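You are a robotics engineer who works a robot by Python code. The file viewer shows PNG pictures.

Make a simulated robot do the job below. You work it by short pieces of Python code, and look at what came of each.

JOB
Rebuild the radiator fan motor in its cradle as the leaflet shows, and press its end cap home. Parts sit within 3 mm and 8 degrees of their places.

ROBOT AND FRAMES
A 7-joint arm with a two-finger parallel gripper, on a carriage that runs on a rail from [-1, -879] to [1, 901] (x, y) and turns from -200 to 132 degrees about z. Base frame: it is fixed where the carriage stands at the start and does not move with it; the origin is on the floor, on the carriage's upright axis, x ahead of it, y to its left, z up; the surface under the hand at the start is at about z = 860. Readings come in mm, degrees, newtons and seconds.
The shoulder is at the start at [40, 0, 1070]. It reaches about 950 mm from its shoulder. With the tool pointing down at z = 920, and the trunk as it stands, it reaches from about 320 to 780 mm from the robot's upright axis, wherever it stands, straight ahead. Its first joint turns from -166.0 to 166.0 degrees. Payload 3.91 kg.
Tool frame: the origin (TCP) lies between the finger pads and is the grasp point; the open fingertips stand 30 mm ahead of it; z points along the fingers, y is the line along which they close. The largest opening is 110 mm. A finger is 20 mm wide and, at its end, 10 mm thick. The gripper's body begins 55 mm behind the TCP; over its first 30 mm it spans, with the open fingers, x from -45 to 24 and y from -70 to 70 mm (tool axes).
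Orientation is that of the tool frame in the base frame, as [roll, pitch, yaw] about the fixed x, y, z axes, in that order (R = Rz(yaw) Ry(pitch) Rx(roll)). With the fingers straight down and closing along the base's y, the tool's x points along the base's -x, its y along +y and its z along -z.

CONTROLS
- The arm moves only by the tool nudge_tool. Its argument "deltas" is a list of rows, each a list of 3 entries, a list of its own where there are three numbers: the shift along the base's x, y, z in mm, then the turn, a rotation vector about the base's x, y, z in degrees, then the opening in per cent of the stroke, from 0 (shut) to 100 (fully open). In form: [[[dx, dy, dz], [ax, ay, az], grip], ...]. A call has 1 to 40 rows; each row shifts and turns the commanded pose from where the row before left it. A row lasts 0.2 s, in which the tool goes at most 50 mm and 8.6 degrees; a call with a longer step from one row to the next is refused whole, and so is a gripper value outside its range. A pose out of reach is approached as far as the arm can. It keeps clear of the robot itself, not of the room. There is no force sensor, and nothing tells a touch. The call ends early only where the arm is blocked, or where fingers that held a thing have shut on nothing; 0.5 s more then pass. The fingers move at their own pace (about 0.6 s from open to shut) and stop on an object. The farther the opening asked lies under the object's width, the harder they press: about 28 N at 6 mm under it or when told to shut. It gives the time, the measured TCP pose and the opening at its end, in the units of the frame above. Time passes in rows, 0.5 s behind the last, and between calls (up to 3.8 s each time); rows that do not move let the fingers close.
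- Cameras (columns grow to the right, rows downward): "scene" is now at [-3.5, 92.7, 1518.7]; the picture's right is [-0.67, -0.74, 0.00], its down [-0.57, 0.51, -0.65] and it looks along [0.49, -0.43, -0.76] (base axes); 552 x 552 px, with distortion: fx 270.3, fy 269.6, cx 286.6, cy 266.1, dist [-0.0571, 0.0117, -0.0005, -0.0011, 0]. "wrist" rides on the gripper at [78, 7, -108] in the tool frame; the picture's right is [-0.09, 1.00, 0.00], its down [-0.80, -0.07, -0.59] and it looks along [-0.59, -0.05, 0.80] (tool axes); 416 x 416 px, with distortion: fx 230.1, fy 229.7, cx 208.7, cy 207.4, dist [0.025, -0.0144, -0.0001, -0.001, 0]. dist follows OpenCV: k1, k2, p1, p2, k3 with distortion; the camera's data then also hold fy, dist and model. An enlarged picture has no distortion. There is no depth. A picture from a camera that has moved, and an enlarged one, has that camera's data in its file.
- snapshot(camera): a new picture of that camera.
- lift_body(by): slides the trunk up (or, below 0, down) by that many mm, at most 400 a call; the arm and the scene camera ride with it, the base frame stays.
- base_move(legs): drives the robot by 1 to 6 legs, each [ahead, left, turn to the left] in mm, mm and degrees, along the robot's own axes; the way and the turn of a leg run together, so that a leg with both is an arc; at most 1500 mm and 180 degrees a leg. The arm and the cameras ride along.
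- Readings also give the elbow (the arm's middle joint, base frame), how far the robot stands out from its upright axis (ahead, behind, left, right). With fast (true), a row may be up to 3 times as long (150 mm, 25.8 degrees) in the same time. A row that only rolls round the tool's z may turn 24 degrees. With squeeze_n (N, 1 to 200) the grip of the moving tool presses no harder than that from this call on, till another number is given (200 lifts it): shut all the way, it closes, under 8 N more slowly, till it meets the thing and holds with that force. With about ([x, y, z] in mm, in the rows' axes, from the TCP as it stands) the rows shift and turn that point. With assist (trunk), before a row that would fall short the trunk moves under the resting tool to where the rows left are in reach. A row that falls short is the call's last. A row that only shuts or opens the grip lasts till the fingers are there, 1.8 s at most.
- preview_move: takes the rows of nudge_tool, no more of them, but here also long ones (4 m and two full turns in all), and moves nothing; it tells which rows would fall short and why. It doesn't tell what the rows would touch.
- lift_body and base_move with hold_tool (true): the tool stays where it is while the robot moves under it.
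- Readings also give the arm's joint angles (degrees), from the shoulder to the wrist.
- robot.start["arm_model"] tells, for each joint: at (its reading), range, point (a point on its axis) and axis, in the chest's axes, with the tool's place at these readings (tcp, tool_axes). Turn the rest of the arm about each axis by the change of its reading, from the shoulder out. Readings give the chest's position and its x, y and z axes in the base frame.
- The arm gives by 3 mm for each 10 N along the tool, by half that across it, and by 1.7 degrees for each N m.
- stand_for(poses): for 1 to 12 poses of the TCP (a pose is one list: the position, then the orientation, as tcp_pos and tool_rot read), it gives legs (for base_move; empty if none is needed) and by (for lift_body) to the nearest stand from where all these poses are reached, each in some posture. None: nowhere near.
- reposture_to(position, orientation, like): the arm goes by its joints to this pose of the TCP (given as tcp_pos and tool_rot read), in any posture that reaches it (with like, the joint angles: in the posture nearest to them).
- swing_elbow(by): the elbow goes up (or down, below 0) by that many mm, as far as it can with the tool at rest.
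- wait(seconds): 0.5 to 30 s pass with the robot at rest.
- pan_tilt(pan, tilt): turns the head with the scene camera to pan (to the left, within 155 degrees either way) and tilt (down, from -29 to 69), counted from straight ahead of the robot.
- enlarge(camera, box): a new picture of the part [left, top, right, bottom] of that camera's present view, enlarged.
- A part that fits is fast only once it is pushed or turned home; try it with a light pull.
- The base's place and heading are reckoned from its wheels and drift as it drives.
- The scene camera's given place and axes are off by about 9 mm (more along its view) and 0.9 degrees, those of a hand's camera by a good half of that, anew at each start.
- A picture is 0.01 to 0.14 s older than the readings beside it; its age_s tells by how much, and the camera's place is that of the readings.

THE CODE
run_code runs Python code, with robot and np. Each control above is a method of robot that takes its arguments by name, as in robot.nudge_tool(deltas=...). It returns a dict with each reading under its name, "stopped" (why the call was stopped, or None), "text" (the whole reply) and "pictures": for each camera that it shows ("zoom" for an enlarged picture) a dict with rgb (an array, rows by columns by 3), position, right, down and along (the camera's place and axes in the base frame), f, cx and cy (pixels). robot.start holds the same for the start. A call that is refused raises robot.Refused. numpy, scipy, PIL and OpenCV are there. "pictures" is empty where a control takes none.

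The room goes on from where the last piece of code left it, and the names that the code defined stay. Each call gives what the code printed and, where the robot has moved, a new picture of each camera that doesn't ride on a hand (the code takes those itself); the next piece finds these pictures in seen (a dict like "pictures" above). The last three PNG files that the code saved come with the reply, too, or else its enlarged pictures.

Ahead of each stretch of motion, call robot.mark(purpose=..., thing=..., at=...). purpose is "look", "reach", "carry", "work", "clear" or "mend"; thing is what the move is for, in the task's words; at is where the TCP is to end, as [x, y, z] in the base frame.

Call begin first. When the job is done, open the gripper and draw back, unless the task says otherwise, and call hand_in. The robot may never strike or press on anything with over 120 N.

Request:
begin()

```text
The code runs in /workdir/runs/start0.
t: 0.0
tcp_pos: [398.4, -27.9, 1219.2]
tool_rot: [-179.9, 0.0, 179.9]
opening: 109.9
joint angles: [-4.2, -6.0, -7.9, 106.4, -0.8, 79.5, -3.5]
elbow: [36.7, -4.0, 1453.5]
trunk travel left (down, up): [-515.0, 75.0]
robot x, y, heading: [-0.3, -0.2, 0.0]
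stands out: [443.0, 209.0, 1111.0, 1089.0]
chest position: [1.3, -0.1, 1069.8]
chest axes: [[1.0, 0.0, 0.0], [0.0, 1.0, 0.0], [0.0, 0.0, 1.0]]
head pan, tilt: [-41.8, 49.4]
at 0 s; pictures: scene
```

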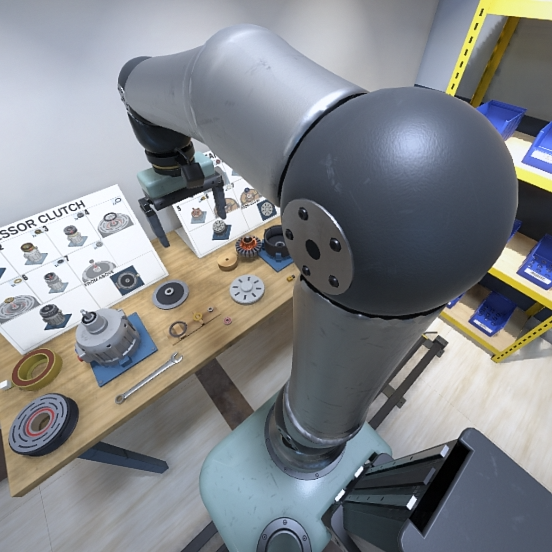

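```python
import json
print({k:v for k,v in robot.start.items() if k not in('pictures',)})
from PIL import Image
def save(p,name,scale=1):
    im=Image.fromarray(p['rgb'])
    if scale!=1: im=im.resize((int(im.width*scale),int(im.height*scale)),Image.LANCZOS)
    im.save(name)
r=robot.snapshot(camera='wrist'); w0=r['pictures']['wrist']; save(w0,'w0.png',2)
print({k:v for k,v in w0.items() if k!='rgb'})
r=robot.enlarge(camera='scene',box=[160,140,310,290]); z0=r['pictures']['zoom']; save(z0,'z0.png')
print({k:v for k,v in z0.items() if k!='rgb'},z0['rgb'].shape)
r=robot.enlarge(camera='scene',box=[150,210,310,370]); z1=r['pictures']['zoom']; save(z1,'z1.png')
```

```text
{'stopped': None, 'text': 't: 0.0\ntcp_pos: [398.4, -27.9, 1219.2]\ntool_rot: [-179.9, 0.0, 179.9]\nopening: 109.9\njoint angles: [-4.2, -6.0, -7.9, 106.4, -0.8, 79.5, -3.5]\nelbow: [36.7, -4.0, 1453.5]\ntrunk travel left (down, up): [-515.0, 75.0]\nrobot x, y, heading: [-0.3, -0.2, 0.0]\nstands out: [443.0, 209.0, 1111.0, 1089.0]\nchest position: [1.3, -0.1, 1069.8]\nchest axes: [[1.0, 0.0, 0.0], [0.0, 1.0, 0.0], [0.0, 0.0, 1.0]]\nhead pan, tilt: [-41.8, 49.4]', 't': 0.0, 'tcp_pos': [398.4, -27.9, 1219.2], 'tool_rot': [-179.9, 0.0, 179.9], 'opening': 109.9, 'joint angles': [-4.2, -6.0, -7.9, 106.4, -0.8, 79.5, -3.5], 'elbow': [36.7, -4.0, 1453.5], 'trunk travel left (down, up)': [-515.0, 75.0], 'robot x, y, heading': [-0.3, -0.2, 0.0], 'stands out': [443.0, 209.0, 1111.0, 1089.0], 'chest position': [1.3, -0.1, 1069.8], 'chest axes': [[1.0, 0.0, 0.0], [0.0, 1.0, 0.0], [0.0, 0.0, 1.0]], 'head pan, tilt': [-41.8, 49.4], 'arm_model': {'at': [-4.19, -5.97, -7.88, 106.42, -0.83, 79.49, -3.49], 'range': [[-164.0, 164.0], [-84.0, 118.0], [-147.0, 147.0], [2.0, 147.0], [-164.0, 164.0], [-115.0, 115.0], [-172.0,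 172.0]], 'point': [[40.0, 0.0, -160.0], [40.0, 0.0, 0.0], [28.2, -0.9, 113.4], [38.1, -5.3, 381.8], [158.0, -13.2, 398.0], [398.3, -27.9, 353.3], [398.3, -27.9, 283.3]], 'axis': [[0.0, 0.0, -1.0], [-0.073, 0.9973, 0.0], [-0.1036, -0.0076, 0.9946], [0.0636, 0.9979, 0.0142], [0.9814, -0.06, -0.1824], [0.061, 0.9981, 0.0001], [0.0001, 0.0001, -1.0]], 'slides': [False, False, False, False, False, False, False], 'tcp': [398.3, -27.9, 148.3], 'tool_axes': [[-1.0, 0.0, -0.0001], [0.0, 1.0, 0.0001], [0.0001, 0.0001, -1.0]]}}
{'position': array([ 320.3,  -20.9, 1325.7]), 'right': array([8.810e-02, 9.961e-01, 8.000e-04]), 'down': array([ 0.8004, -0.0713,  0.5951]), 'along': array([ 0.5929, -0.0518, -0.8036]), 'f': 230.1, 'cx': 208.7, 'cy': 207.4, 'fy': 229.7, 'dist': array([ 0.025 , -0.0144, -0.0001, -0.001 ,  0.    ]), 'model': 'radial', 'age_s': 0.038}
{'position': array([  -3.5,   92.7, 1518.7]), 'right': array([-0.6671, -0.745 ,  0.    ]), 'down': array([-0.5653,  0.5062, -0.6513]), 'along': array([ 0.4852, -0.4345, -0.7588]), 'f': 972.2, 'cx': 465.7, 'cy': 464.6, 'age_s': 0.035} (552, 552, 3)
at 0 s; pictures: w0.png, z0.png, z1.png
```

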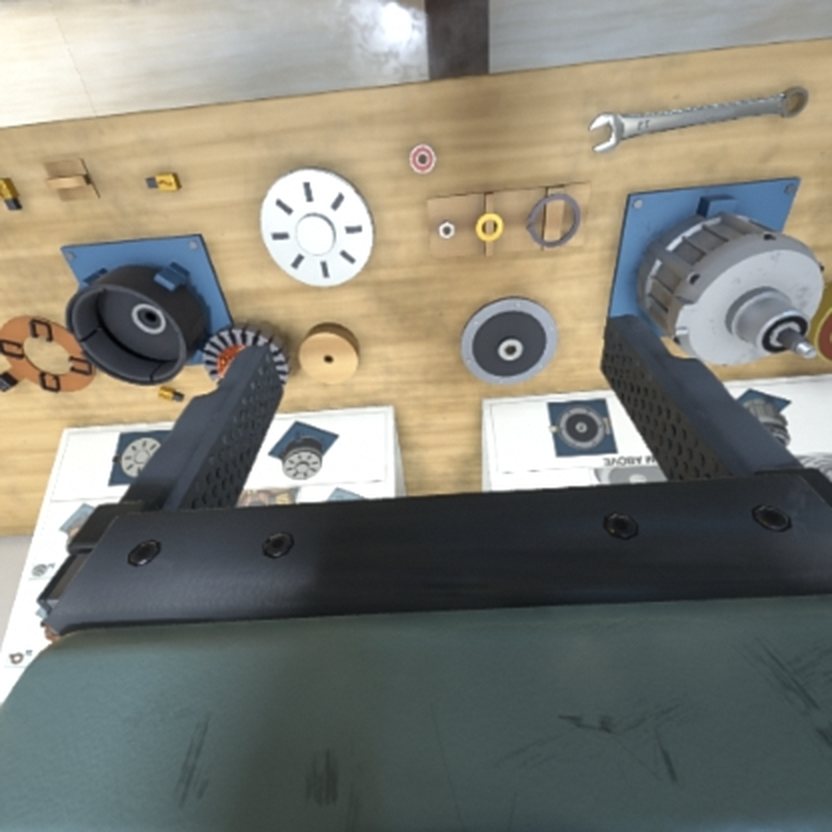

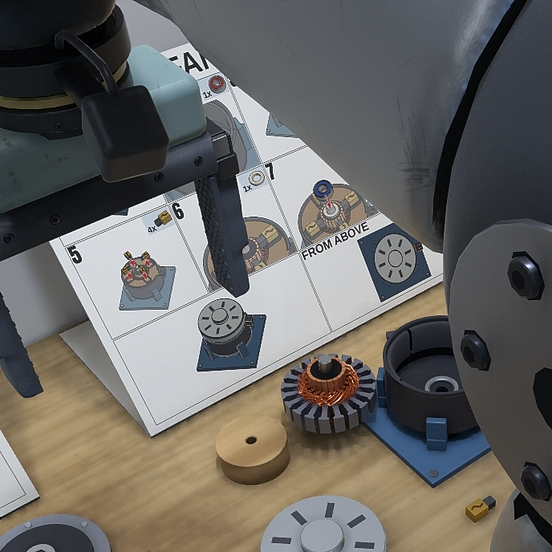

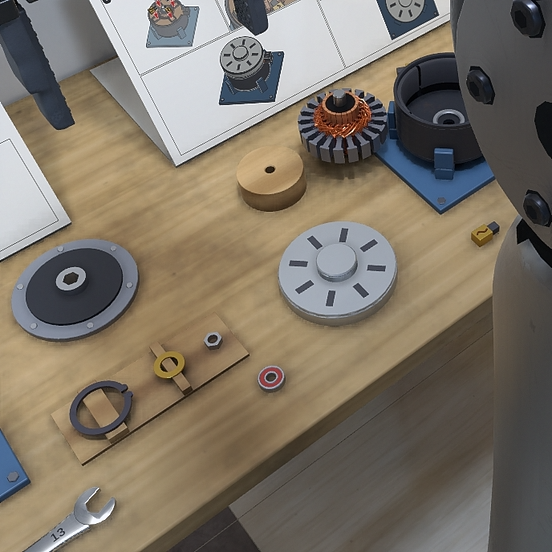

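```python
import cv2
from scipy.spatial.transform import Rotation as Rot
def ray(p,u,v):
    f=p['f']; fy=p.get('fy',f)
    if 'dist' in p and p['dist'] is not None:
        K=np.array([[f,0,p['cx']],[0,fy,p['cy']],[0,0,1]])
        xy=cv2.undistortPoints(np.array([[[u,v]]],float),K,np.array(p['dist'],float))[0,0]
    else: xy=[(u-p['cx'])/f,(v-p['cy'])/fy]
    d=xy[0]*np.array(p['right'])+xy[1]*np.array(p['down'])+np.array(p['along'])
    return np.array(p['position'],float),d/np.linalg.norm(d)
def onz(p,u,v,z):
    o,d=ray(p,u,v); return o+d*(z-o[2])/d[2]
def proj(p,X):
    X=np.atleast_2d(np.array(X,float))-p['position']
    c=np.stack([X@p['right'],X@p['down'],X@p['along']],1)
    f=p['f']; fy=p.get('fy',f)
    K=np.array([[f,0,p['cx']],[0,fy,p['cy']],[0,0,1]])
    d=np.array(p['dist'],float) if 'dist' in p else np.zeros(5)
    return cv2.projectPoints(c,np.zeros(3),np.zeros(3),K,d)[0][:,0]
def tri(obs):
    A=np.zeros((3,3));b=np.zeros(3);R=[]
    for p,u,v in obs:
        o,d=ray(p,u,v);M=np.eye(3)-np.outer(d,d);A+=M;b+=M@o;R.append((o,M))
    X=np.linalg.solve(A,b)
    return X,[round(float(np.linalg.norm(M@(X-o))),2) for o,M in R]
np.set_printoptions(precision=2,suppress=True,linewidth=150)
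def zoom(cam,box,name=None,scale=1):
    p=robot.enlarge(camera=cam,box=[int(b) for b in box])['pictures']['zoom']
    if name: save(p,name,scale)
    return p
for n,(u,v,z) in dict(cap=(317,228,875),bearing=(423,158,867),housing=(150,318,875),brush=(165,182,868),brush2=(8,192,868),card=(45,355,865),arm=(243,362,900),puck=(328,357,880),stand=(68,180,865),b3=(170,394,868)).items():
    print(n,onz(w0,u/2,v/2,z))
a=zoom('wrist',[0,60,140,200],'a.png',2)
b=zoom('wrist',[100,60,240,200],'b.png',2)
c=zoom('scene',[0,170,190,360],'c.png',1.5)
```

```text
cap [ 428.18 -124.01  875.  ]
bearing [380.75 -20.84 867.  ]
housing [ 502.34 -317.24  875.  ]
brush [ 380.   -251.79  868.  ]
brush2 [ 375.87 -395.66  868.  ]
card [ 539.77 -459.56  865.  ]
arm [ 548.82 -225.62  900.  ]
puck [ 561.44 -140.62  880.  ]
stand [ 371.56 -338.72  865.  ]
b3 [ 601.24 -340.47  868.  ]
at 0 s; pictures: a.png, b.png, c.png
```

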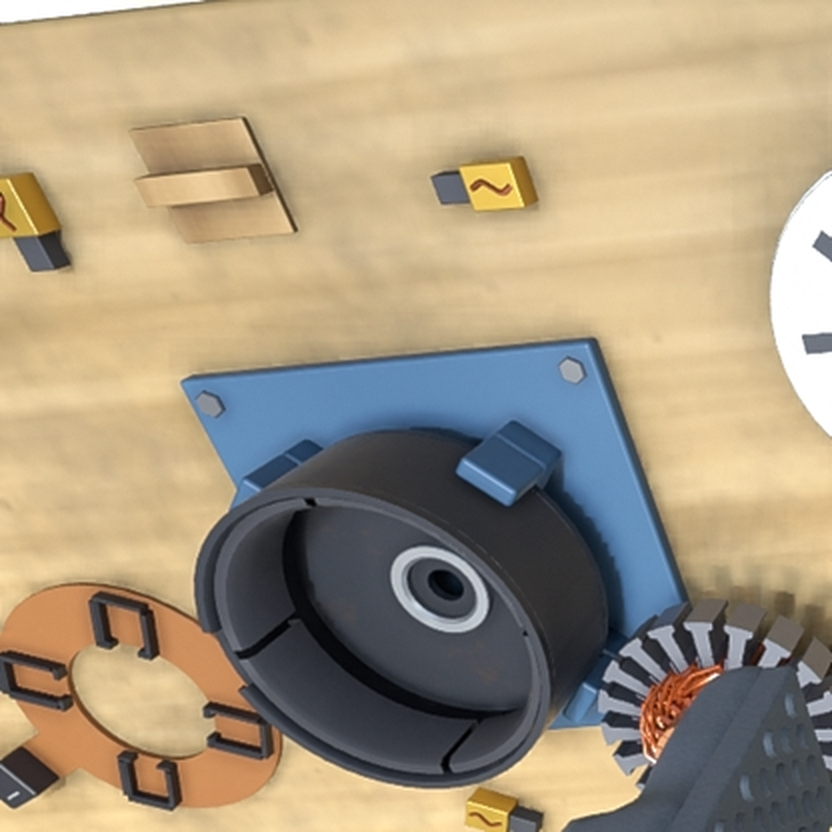

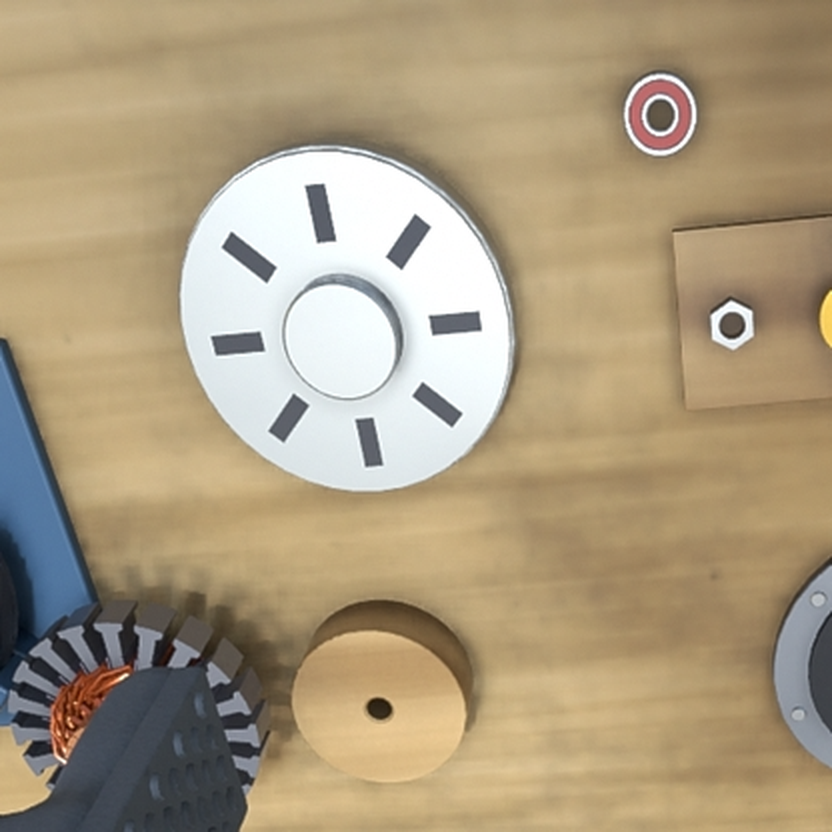

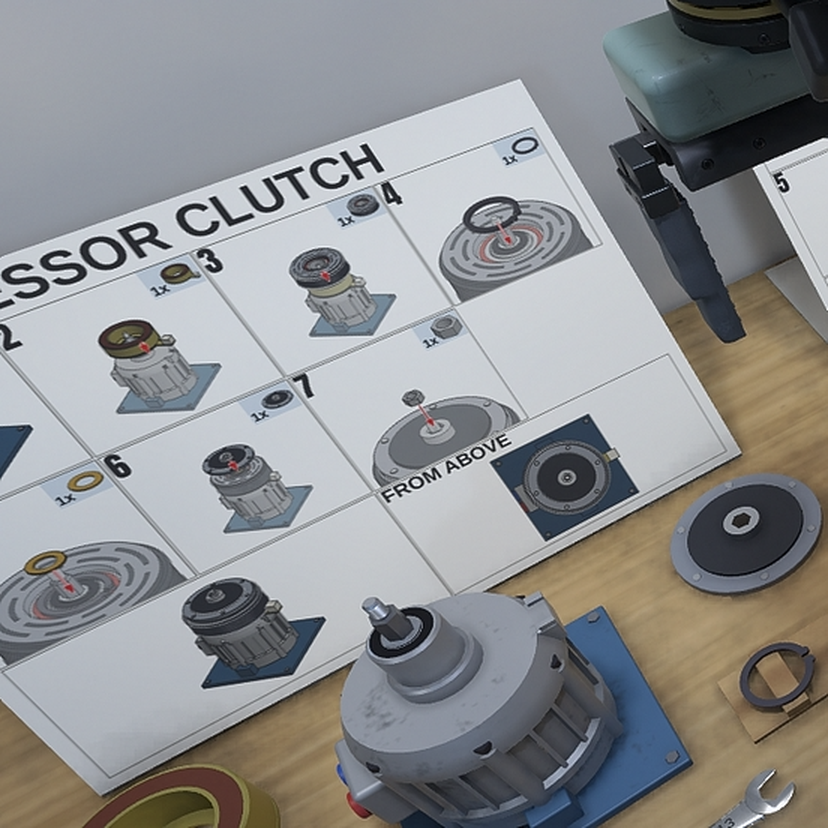

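```python
print(onz(w0,393/2,405/2,860),onz(w0,65/2,428/2,860))
s0=robot.start['pictures']['scene']
# keep some sharp views from the start stand for triangulation
z2=zoom('scene',[205,215,300,310]); z3=zoom('scene',[200,260,295,355])
wa=a; wb=b
wc=zoom('wrist',[175,45,245,115])
robot.mark(purpose='look',thing='radiator fan motor leaflet and parts',at=[398,-508,1219])
r=robot.base_move(legs=[[0,-480,0]]); print(r['text'])
r=robot.pan_tilt(pan=3,tilt=44); print(r['text'])
```

```text
[646.13 -79.7  860.  ] [ 645.07 -498.66  860.  ]
t: 3.3
tcp_pos: [397.5, -533.8, 1217.9]
tool_rot: [180.0, 0.0, 179.3]
opening: 109.9
joint angles: [-4.2, -6.0, -7.9, 106.4, -0.8, 79.5, -3.5]
elbow: [37.7, -508.4, 1449.1]
trunk travel left (down, up): [-515.0, 75.0]
robot x, y, heading: [-2.8, -505.9, -0.5]
stands out: [443.0, 209.0, 1615.0, 588.0]
chest position: [0.7, -502.3, 1071.2]
chest axes: [[0.9999, -0.0117, 0.0002], [0.0117, 0.9999, -0.0001], [-0.0002, 0.0001, 1.0]]
head pan, tilt: [-41.8, 49.4]
t: 4.8
tcp_pos: [397.7, -534.3, 1217.9]
tool_rot: [180.0, 0.0, 179.3]
opening: 109.9
joint angles: [-4.2, -6.0, -7.9, 106.4, -0.8, 79.5, -3.5]
elbow: [37.7, -508.4, 1449.1]
trunk travel left (down, up): [-515.0, 75.0]
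robot x, y, heading: [-2.7, -506.2, -0.5]
stands out: [443.0, 209.0, 1615.0, 587.0]
chest position: [0.9, -502.7, 1071.2]
chest axes: [[0.9999, -0.0117, 0.0], [0.0117, 0.9999, 0.0], [0.0, 0.0, 1.0]]
head pan, tilt: [3.0, 43.9]
at 5 s; pictures: scene, 008_zoom.png, 009_zoom.png, 010_zoom.png
```

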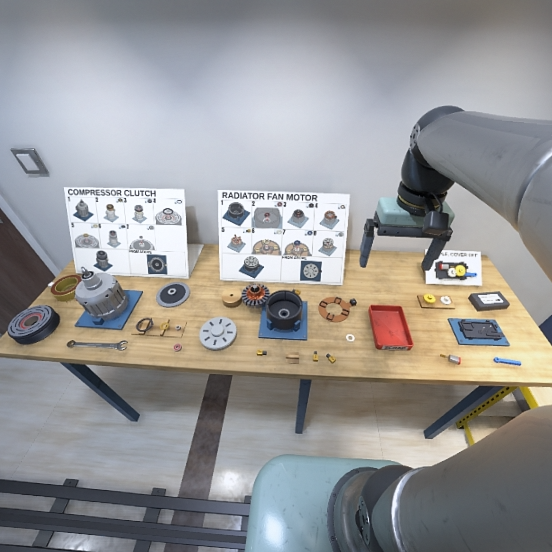

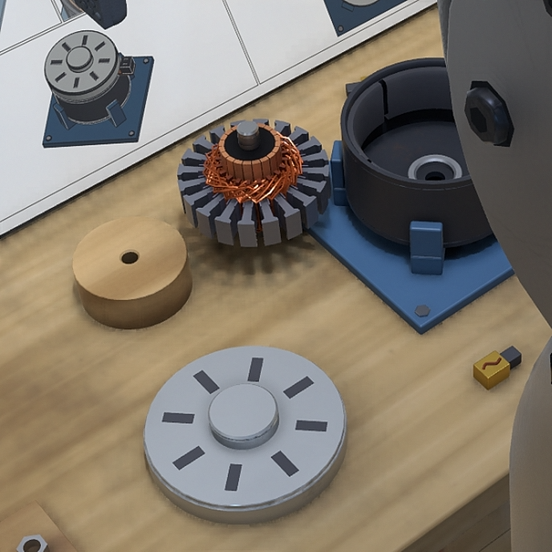

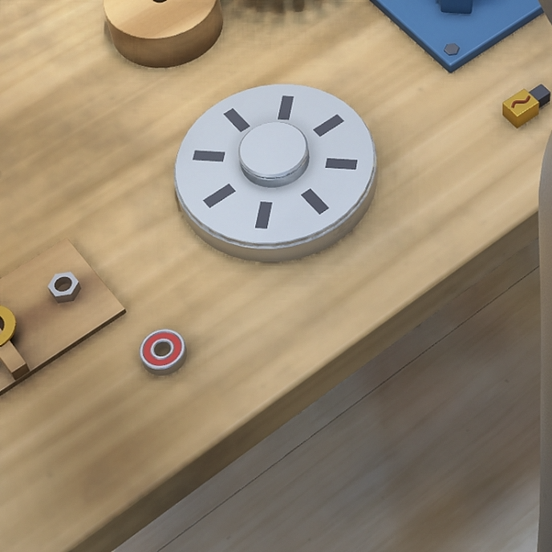

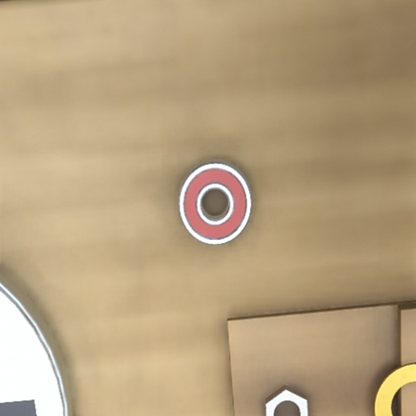

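```python
s1=seen['scene']; print({k:v for k,v in s1.items() if k!='rgb'})
L=zoom('scene',[214,170,354,310],'a.png',2)
L1=zoom('scene',[216,192,290,266],'b.png',2)
L2=zoom('scene',[280,192,354,266],'c.png',2)
```

```text
{'position': array([  25.5, -348. , 1527.1]), 'right': array([ 0.04, -1.  ,  0.  ]), 'down': array([-0.69, -0.03, -0.72]), 'along': array([ 0.72,  0.03, -0.69]), 'f': 270.3, 'cx': 286.6, 'cy': 266.1, 'fy': 269.6, 'dist': array([-0.06,  0.01, -0.  , -0.  ,  0.  ]), 'model': 'radial', 'age_s': 0.05}
at 5 s; pictures: a.png, b.png, c.png
```

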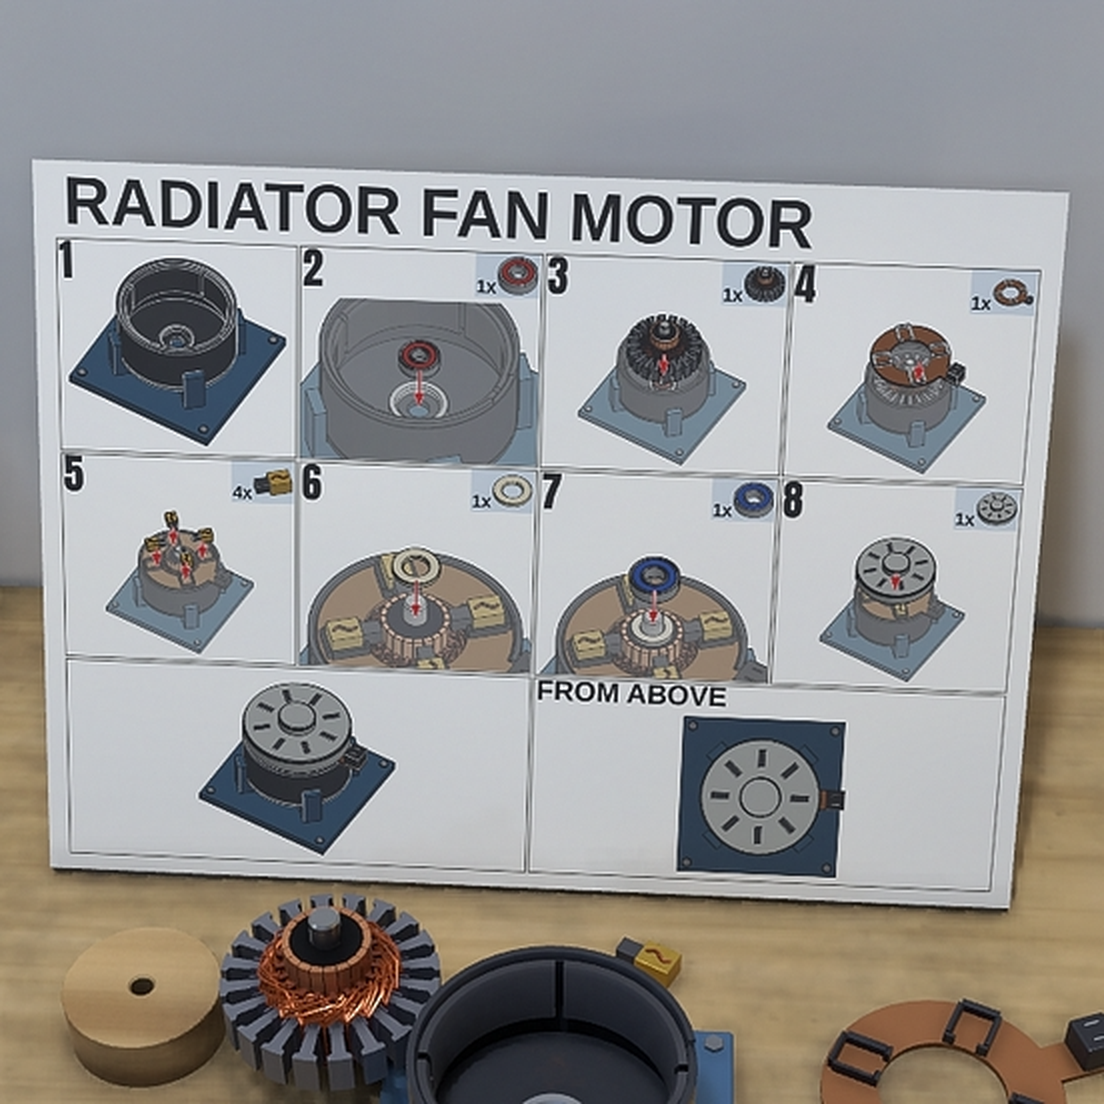

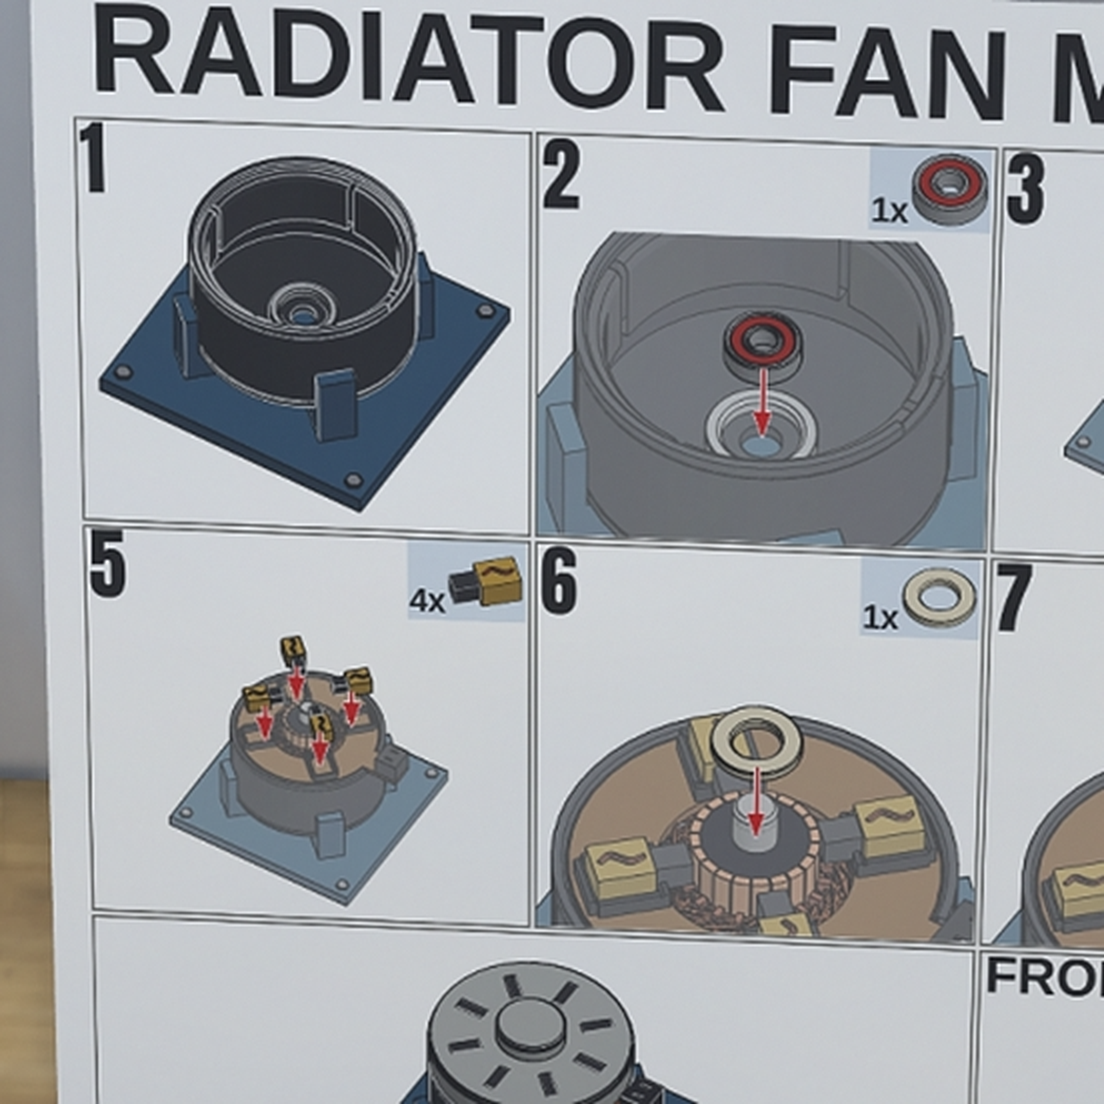

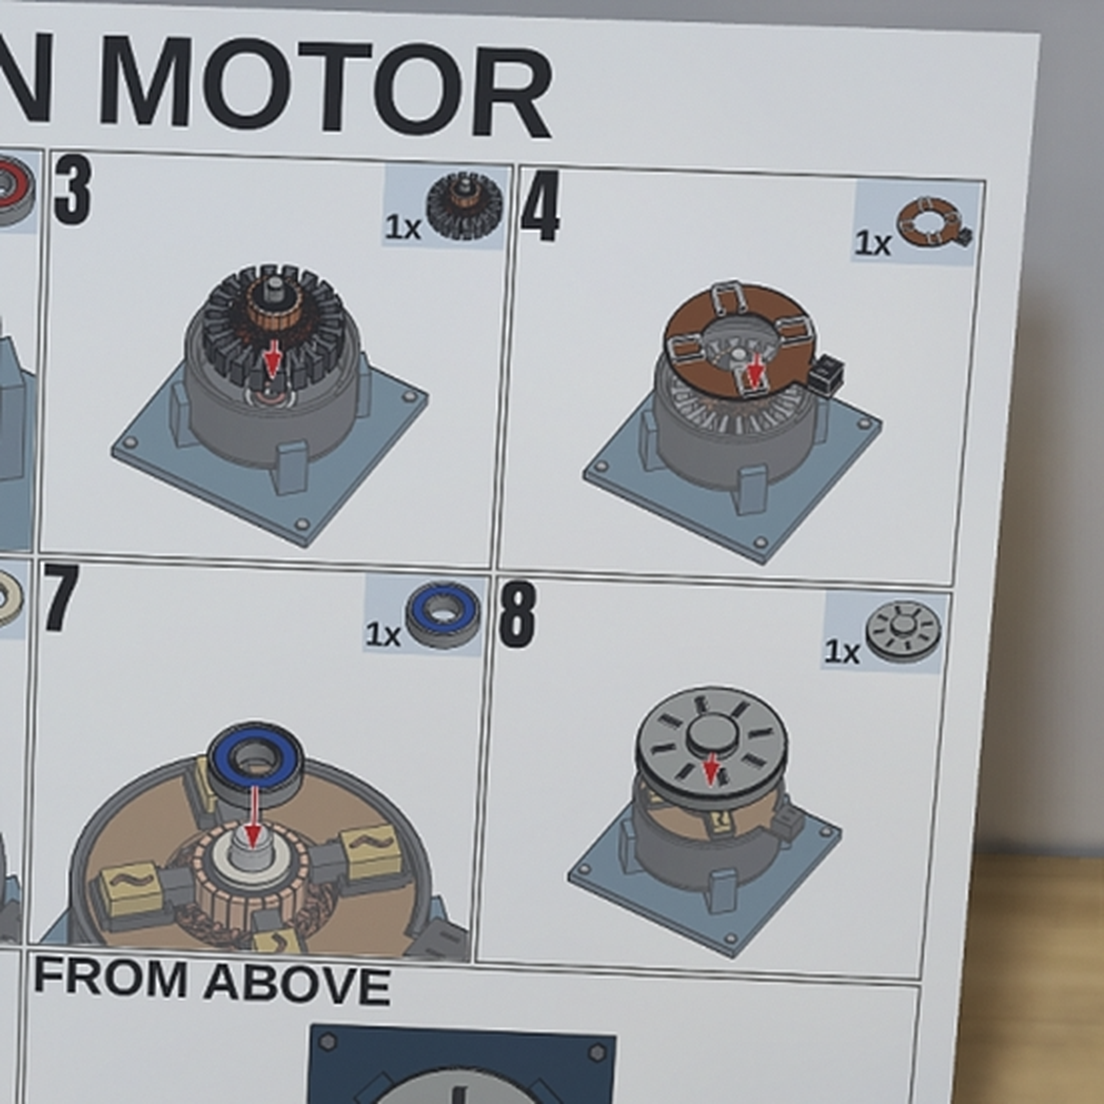

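```python
w1=robot.snapshot(camera='wrist')['pictures']['wrist']; save(w1,'a.png',2.5)
sA=zoom('scene',[220,265,315,360],'b.png',2)
sB=zoom('scene',[272,280,367,375],'c.png',2)
```

```text
at 5 s; pictures: a.png, b.png, c.png
```

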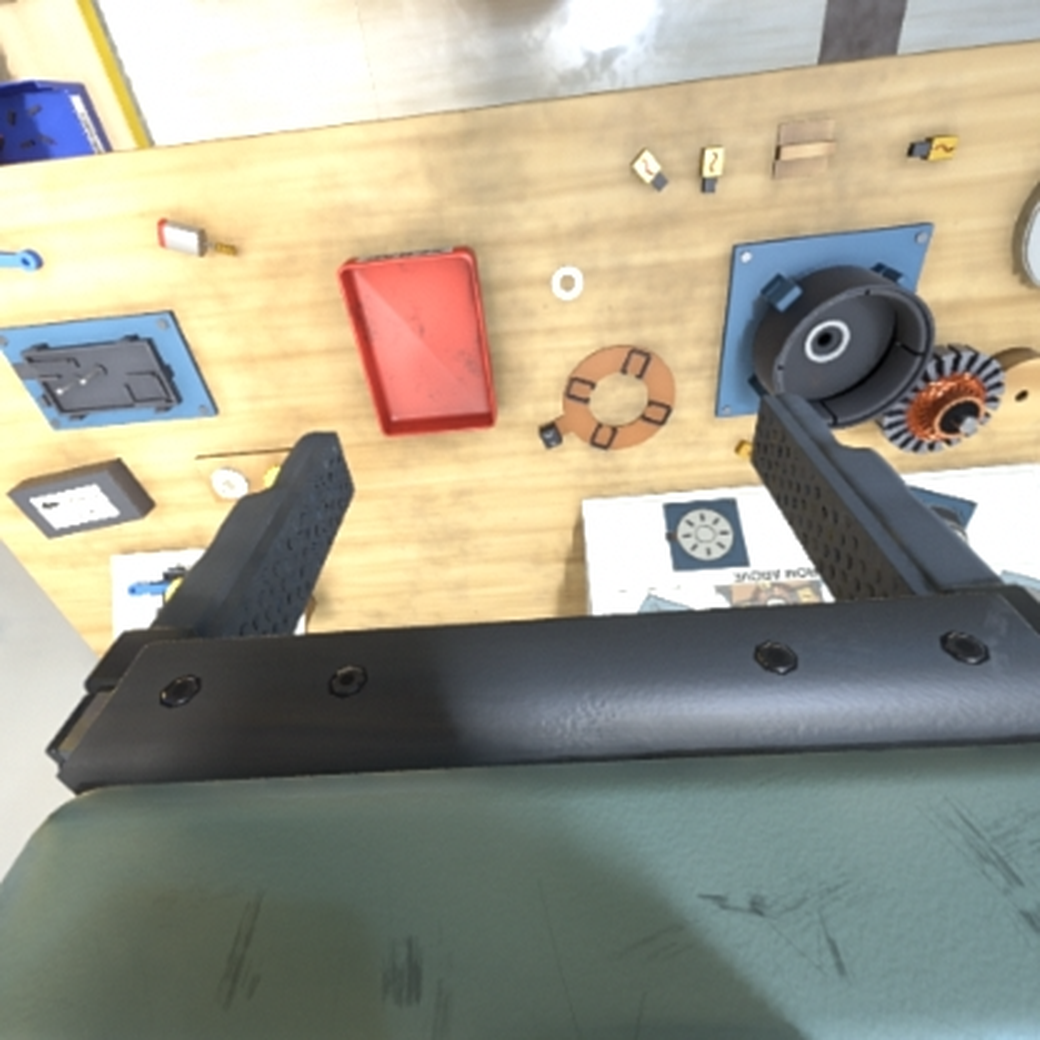

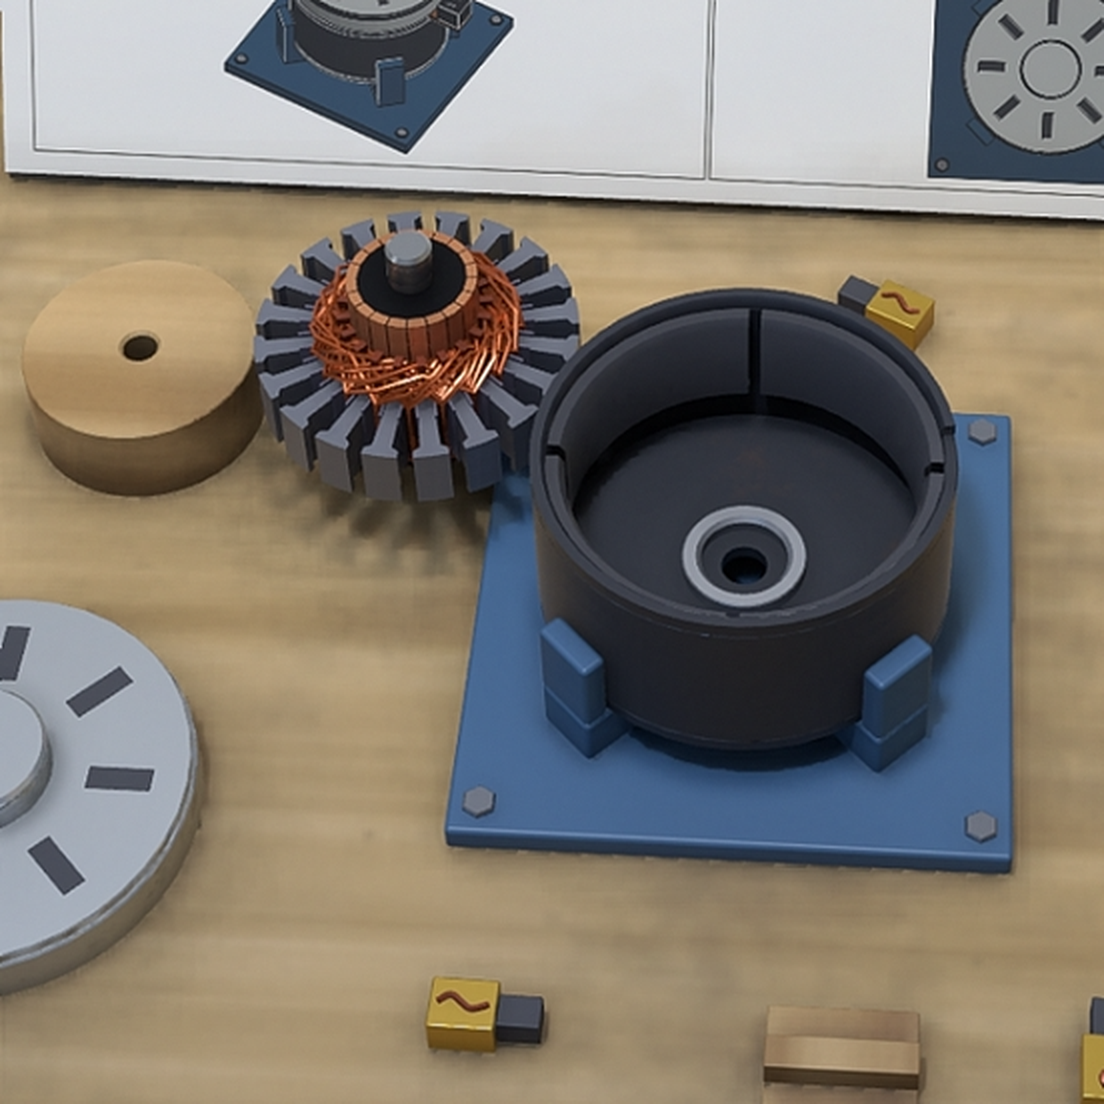

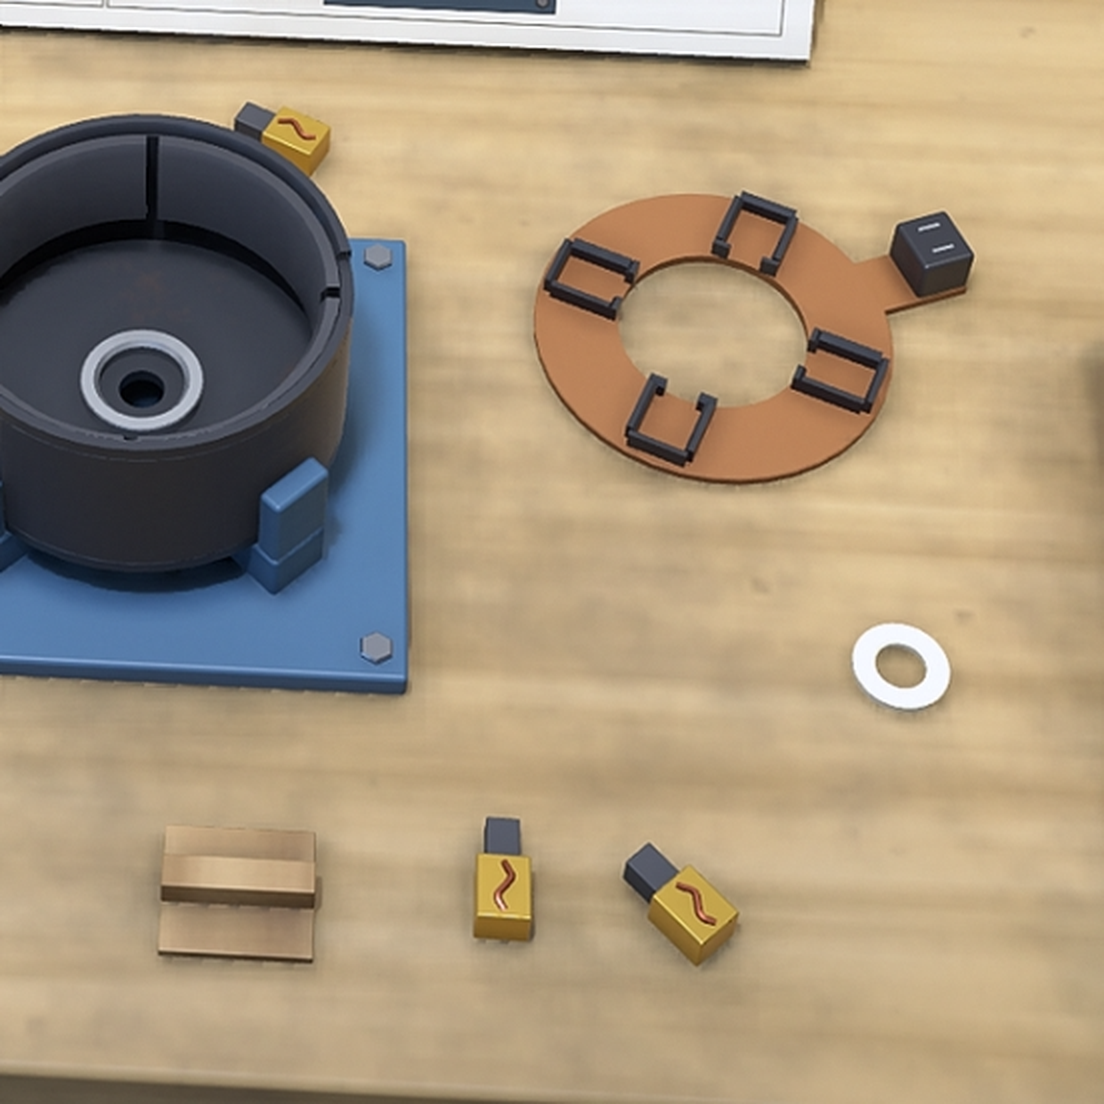

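```python
wD=zoom('wrist',[290,90,416,216],'a.png',2.5)
sC=zoom('scene',[0,220,220,440],'b.png',2)
sD=zoom('scene',[350,220,552,422],'c.png',2)
```

```text
at 5 s; pictures: a.png, b.png, c.png
```

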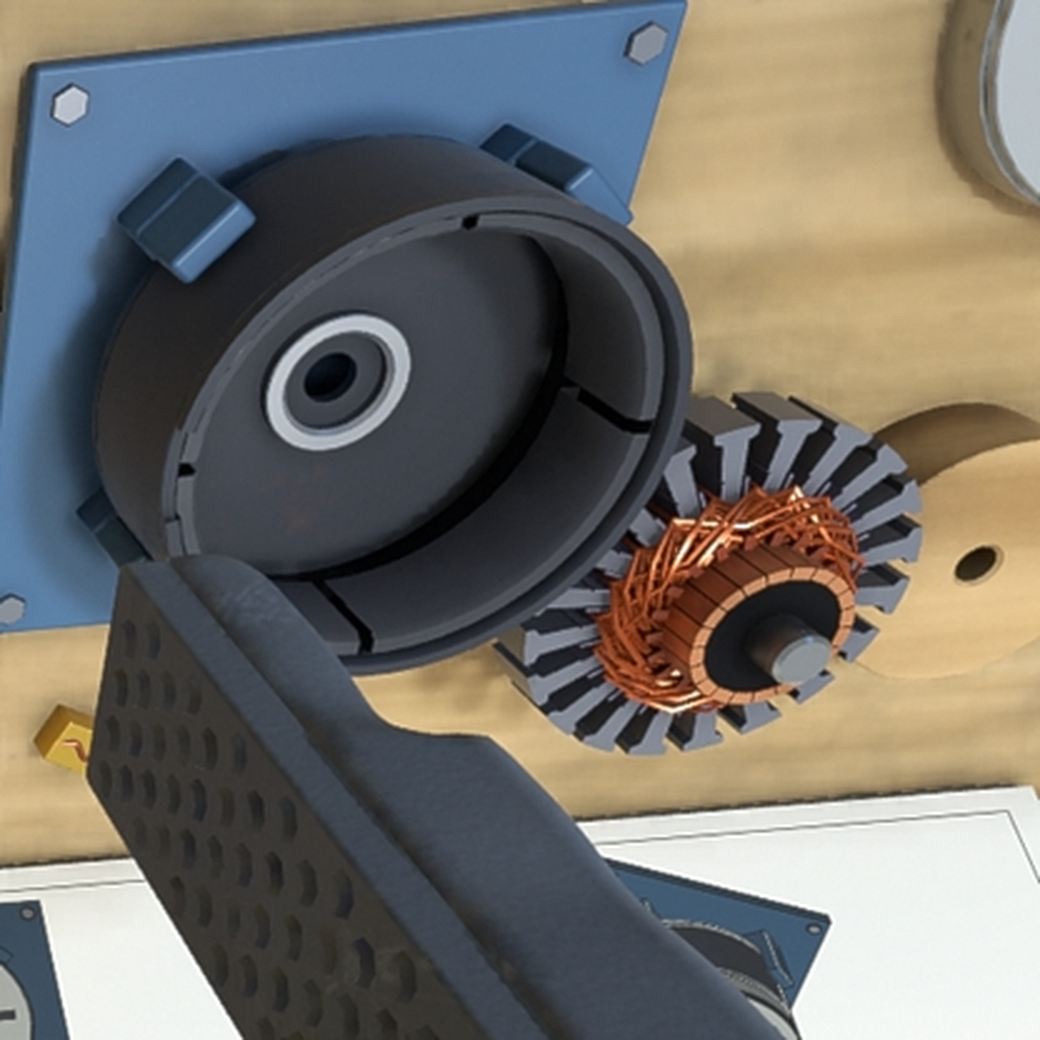

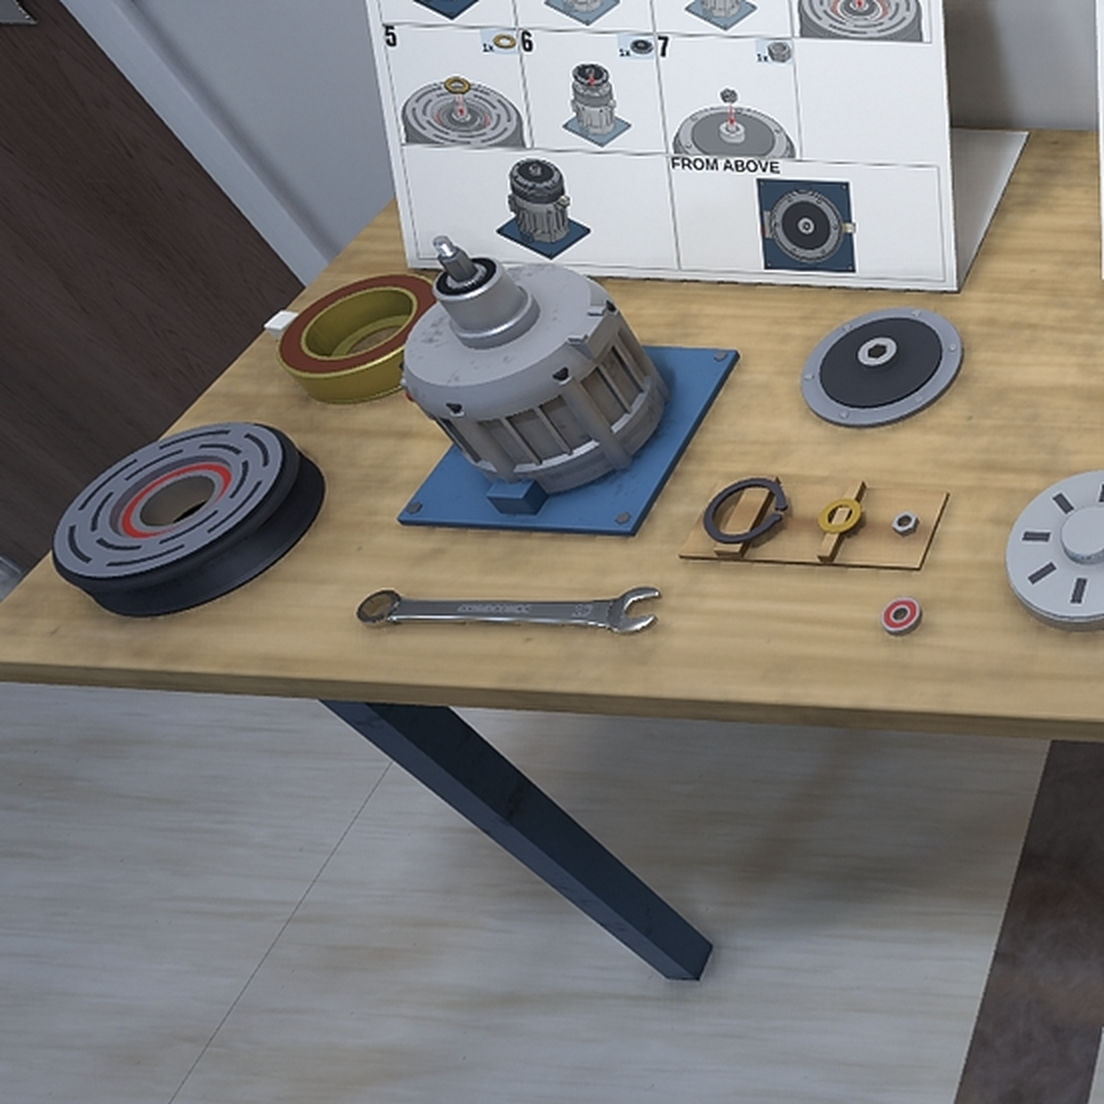

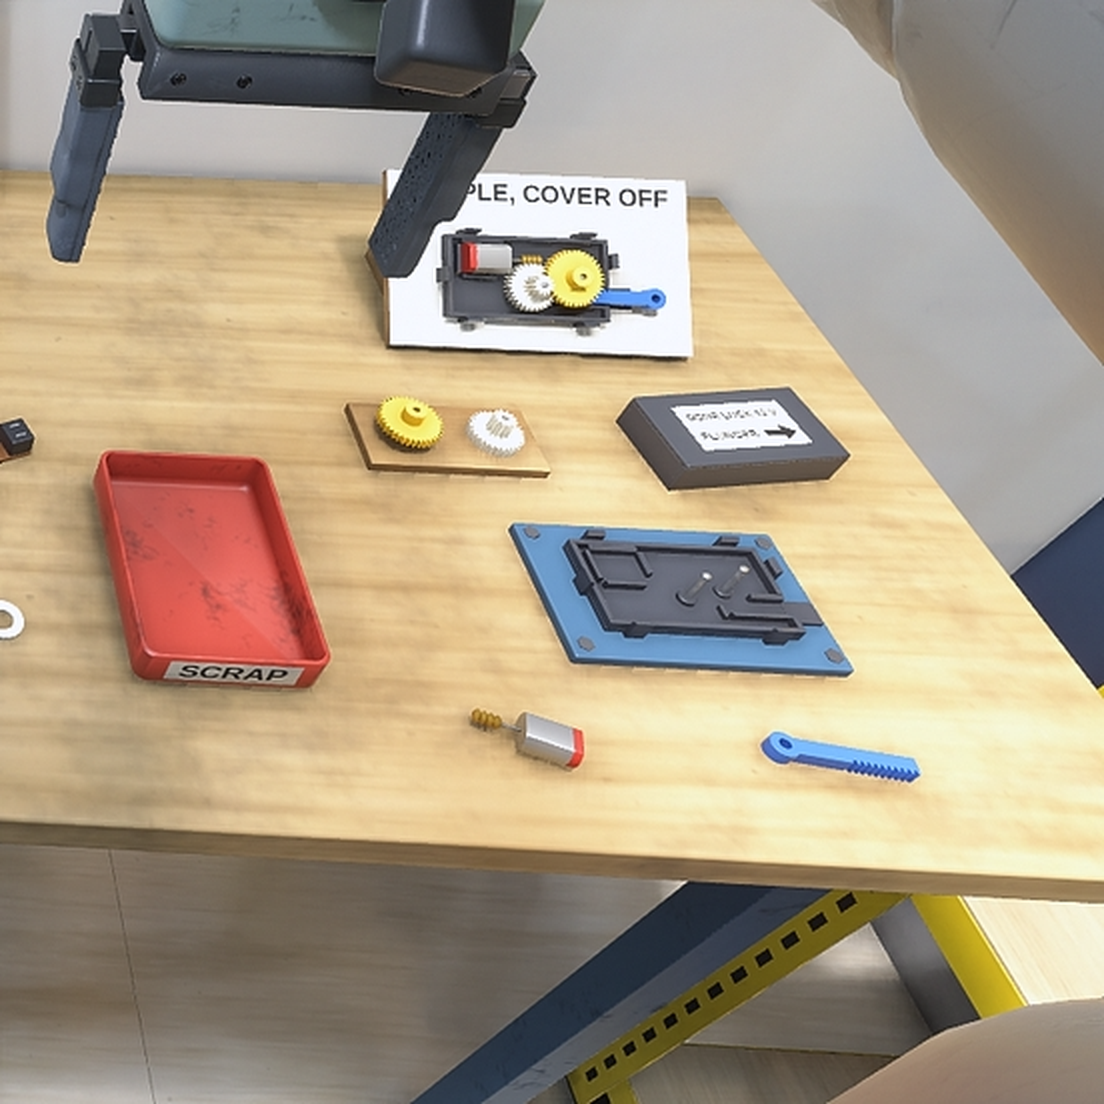

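```python
import time
def hires(cam,box=None,k=4):
    N=416 if cam=='wrist' else 552
    if box is None: box=[0,0,N,N]
    box=[max(0,int(box[0])),max(0,int(box[1])),min(N,int(box[2])),min(N,int(box[3]))]
    T=int(N/k); ov=6
    def st(a,b):
        if b-a<=T: return [int(min(max(0,(a+b-T)//2),N-T))]
        n=int(np.ceil((b-a-T)/(T-ov)))+1
        return [int(round(x)) for x in np.linspace(a,b-T,n)]
    tiles=[robot.enlarge(camera=cam,box=[x,y,x+T,y+T])['pictures']['zoom'] for y in st(box[1],box[3]) for x in st(box[0],box[2])]
    F=(230. if cam=='wrist' else 270.)*k
    x0=min((0-t['cx'])/t['f'] for t in tiles);x1=max((t['rgb'].shape[1]-1-t['cx'])/t['f'] for t in tiles)
    y0=min((0-t['cy'])/t['f'] for t in tiles);y1=max((t['rgb'].shape[0]-1-t['cy'])/t['f'] for t in tiles)
    W=int((x1-x0)*F);H=int((y1-y0)*F);cx=-x0*F;cy=-y0*F
    acc=np.zeros((H,W,3),np.float32);ws=np.zeros((H,W),np.float32)
    for t in tiles:
        s=F/t['f'];M=np.array([[s,0,cx-s*t['cx']],[0,s,cy-s*t['cy']]])
        h,w=t['rgb'].shape[:2]
        wx=np.minimum(np.arange(w),np.arange(w)[::-1]).clip(0,20)+.01;wy=np.minimum(np.arange(h),np.arange(h)[::-1]).clip(0,20)+.01
        wt=cv2.warpAffine(np.outer(wy,wx).astype(np.float32),M,(W,H))
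        acc+=cv2.warpAffine(t['rgb'].astype(np.float32),M,(W,H),flags=cv2.INTER_CUBIC,borderMode=cv2.BORDER_REPLICATE)*wt[...,None];ws+=wt
    t=tiles[0]
    return dict(rgb=(acc/np.maximum(ws,1e-6)[...,None]).clip(0,255).astype(np.uint8),f=F,cx=cx,cy=cy,position=t['position'],right=t['right'],down=t['down'],along=t['along'])
t0=time.time()
W1=hires('wrist',[0,0,416,330],4); print(time.time()-t0,W1['rgb'].shape)
save(W1,'a.png')
print(repr(W1['position']),W1['right'].tolist(),W1['down'].tolist(),W1['along'].tolist())
print(robot.snapshot(camera='wrist')['text'])
fL=hires('wrist',[55,165,150,262],6); save(fL,'b.png',1.7)
fR=hires('wrist',[295,150,400,245],6); save(fR,'c.png',1.7)
```

```text
11.370535850524902 (1317, 1658, 3)
array([ 320.6, -526.9, 1326.3]) [0.0995, 0.995, -0.0021] [0.7994, -0.0787, 0.5956] [0.5924, -0.061, -0.8033]
taken
at 5 s; pictures: a.png, b.png, c.png
```

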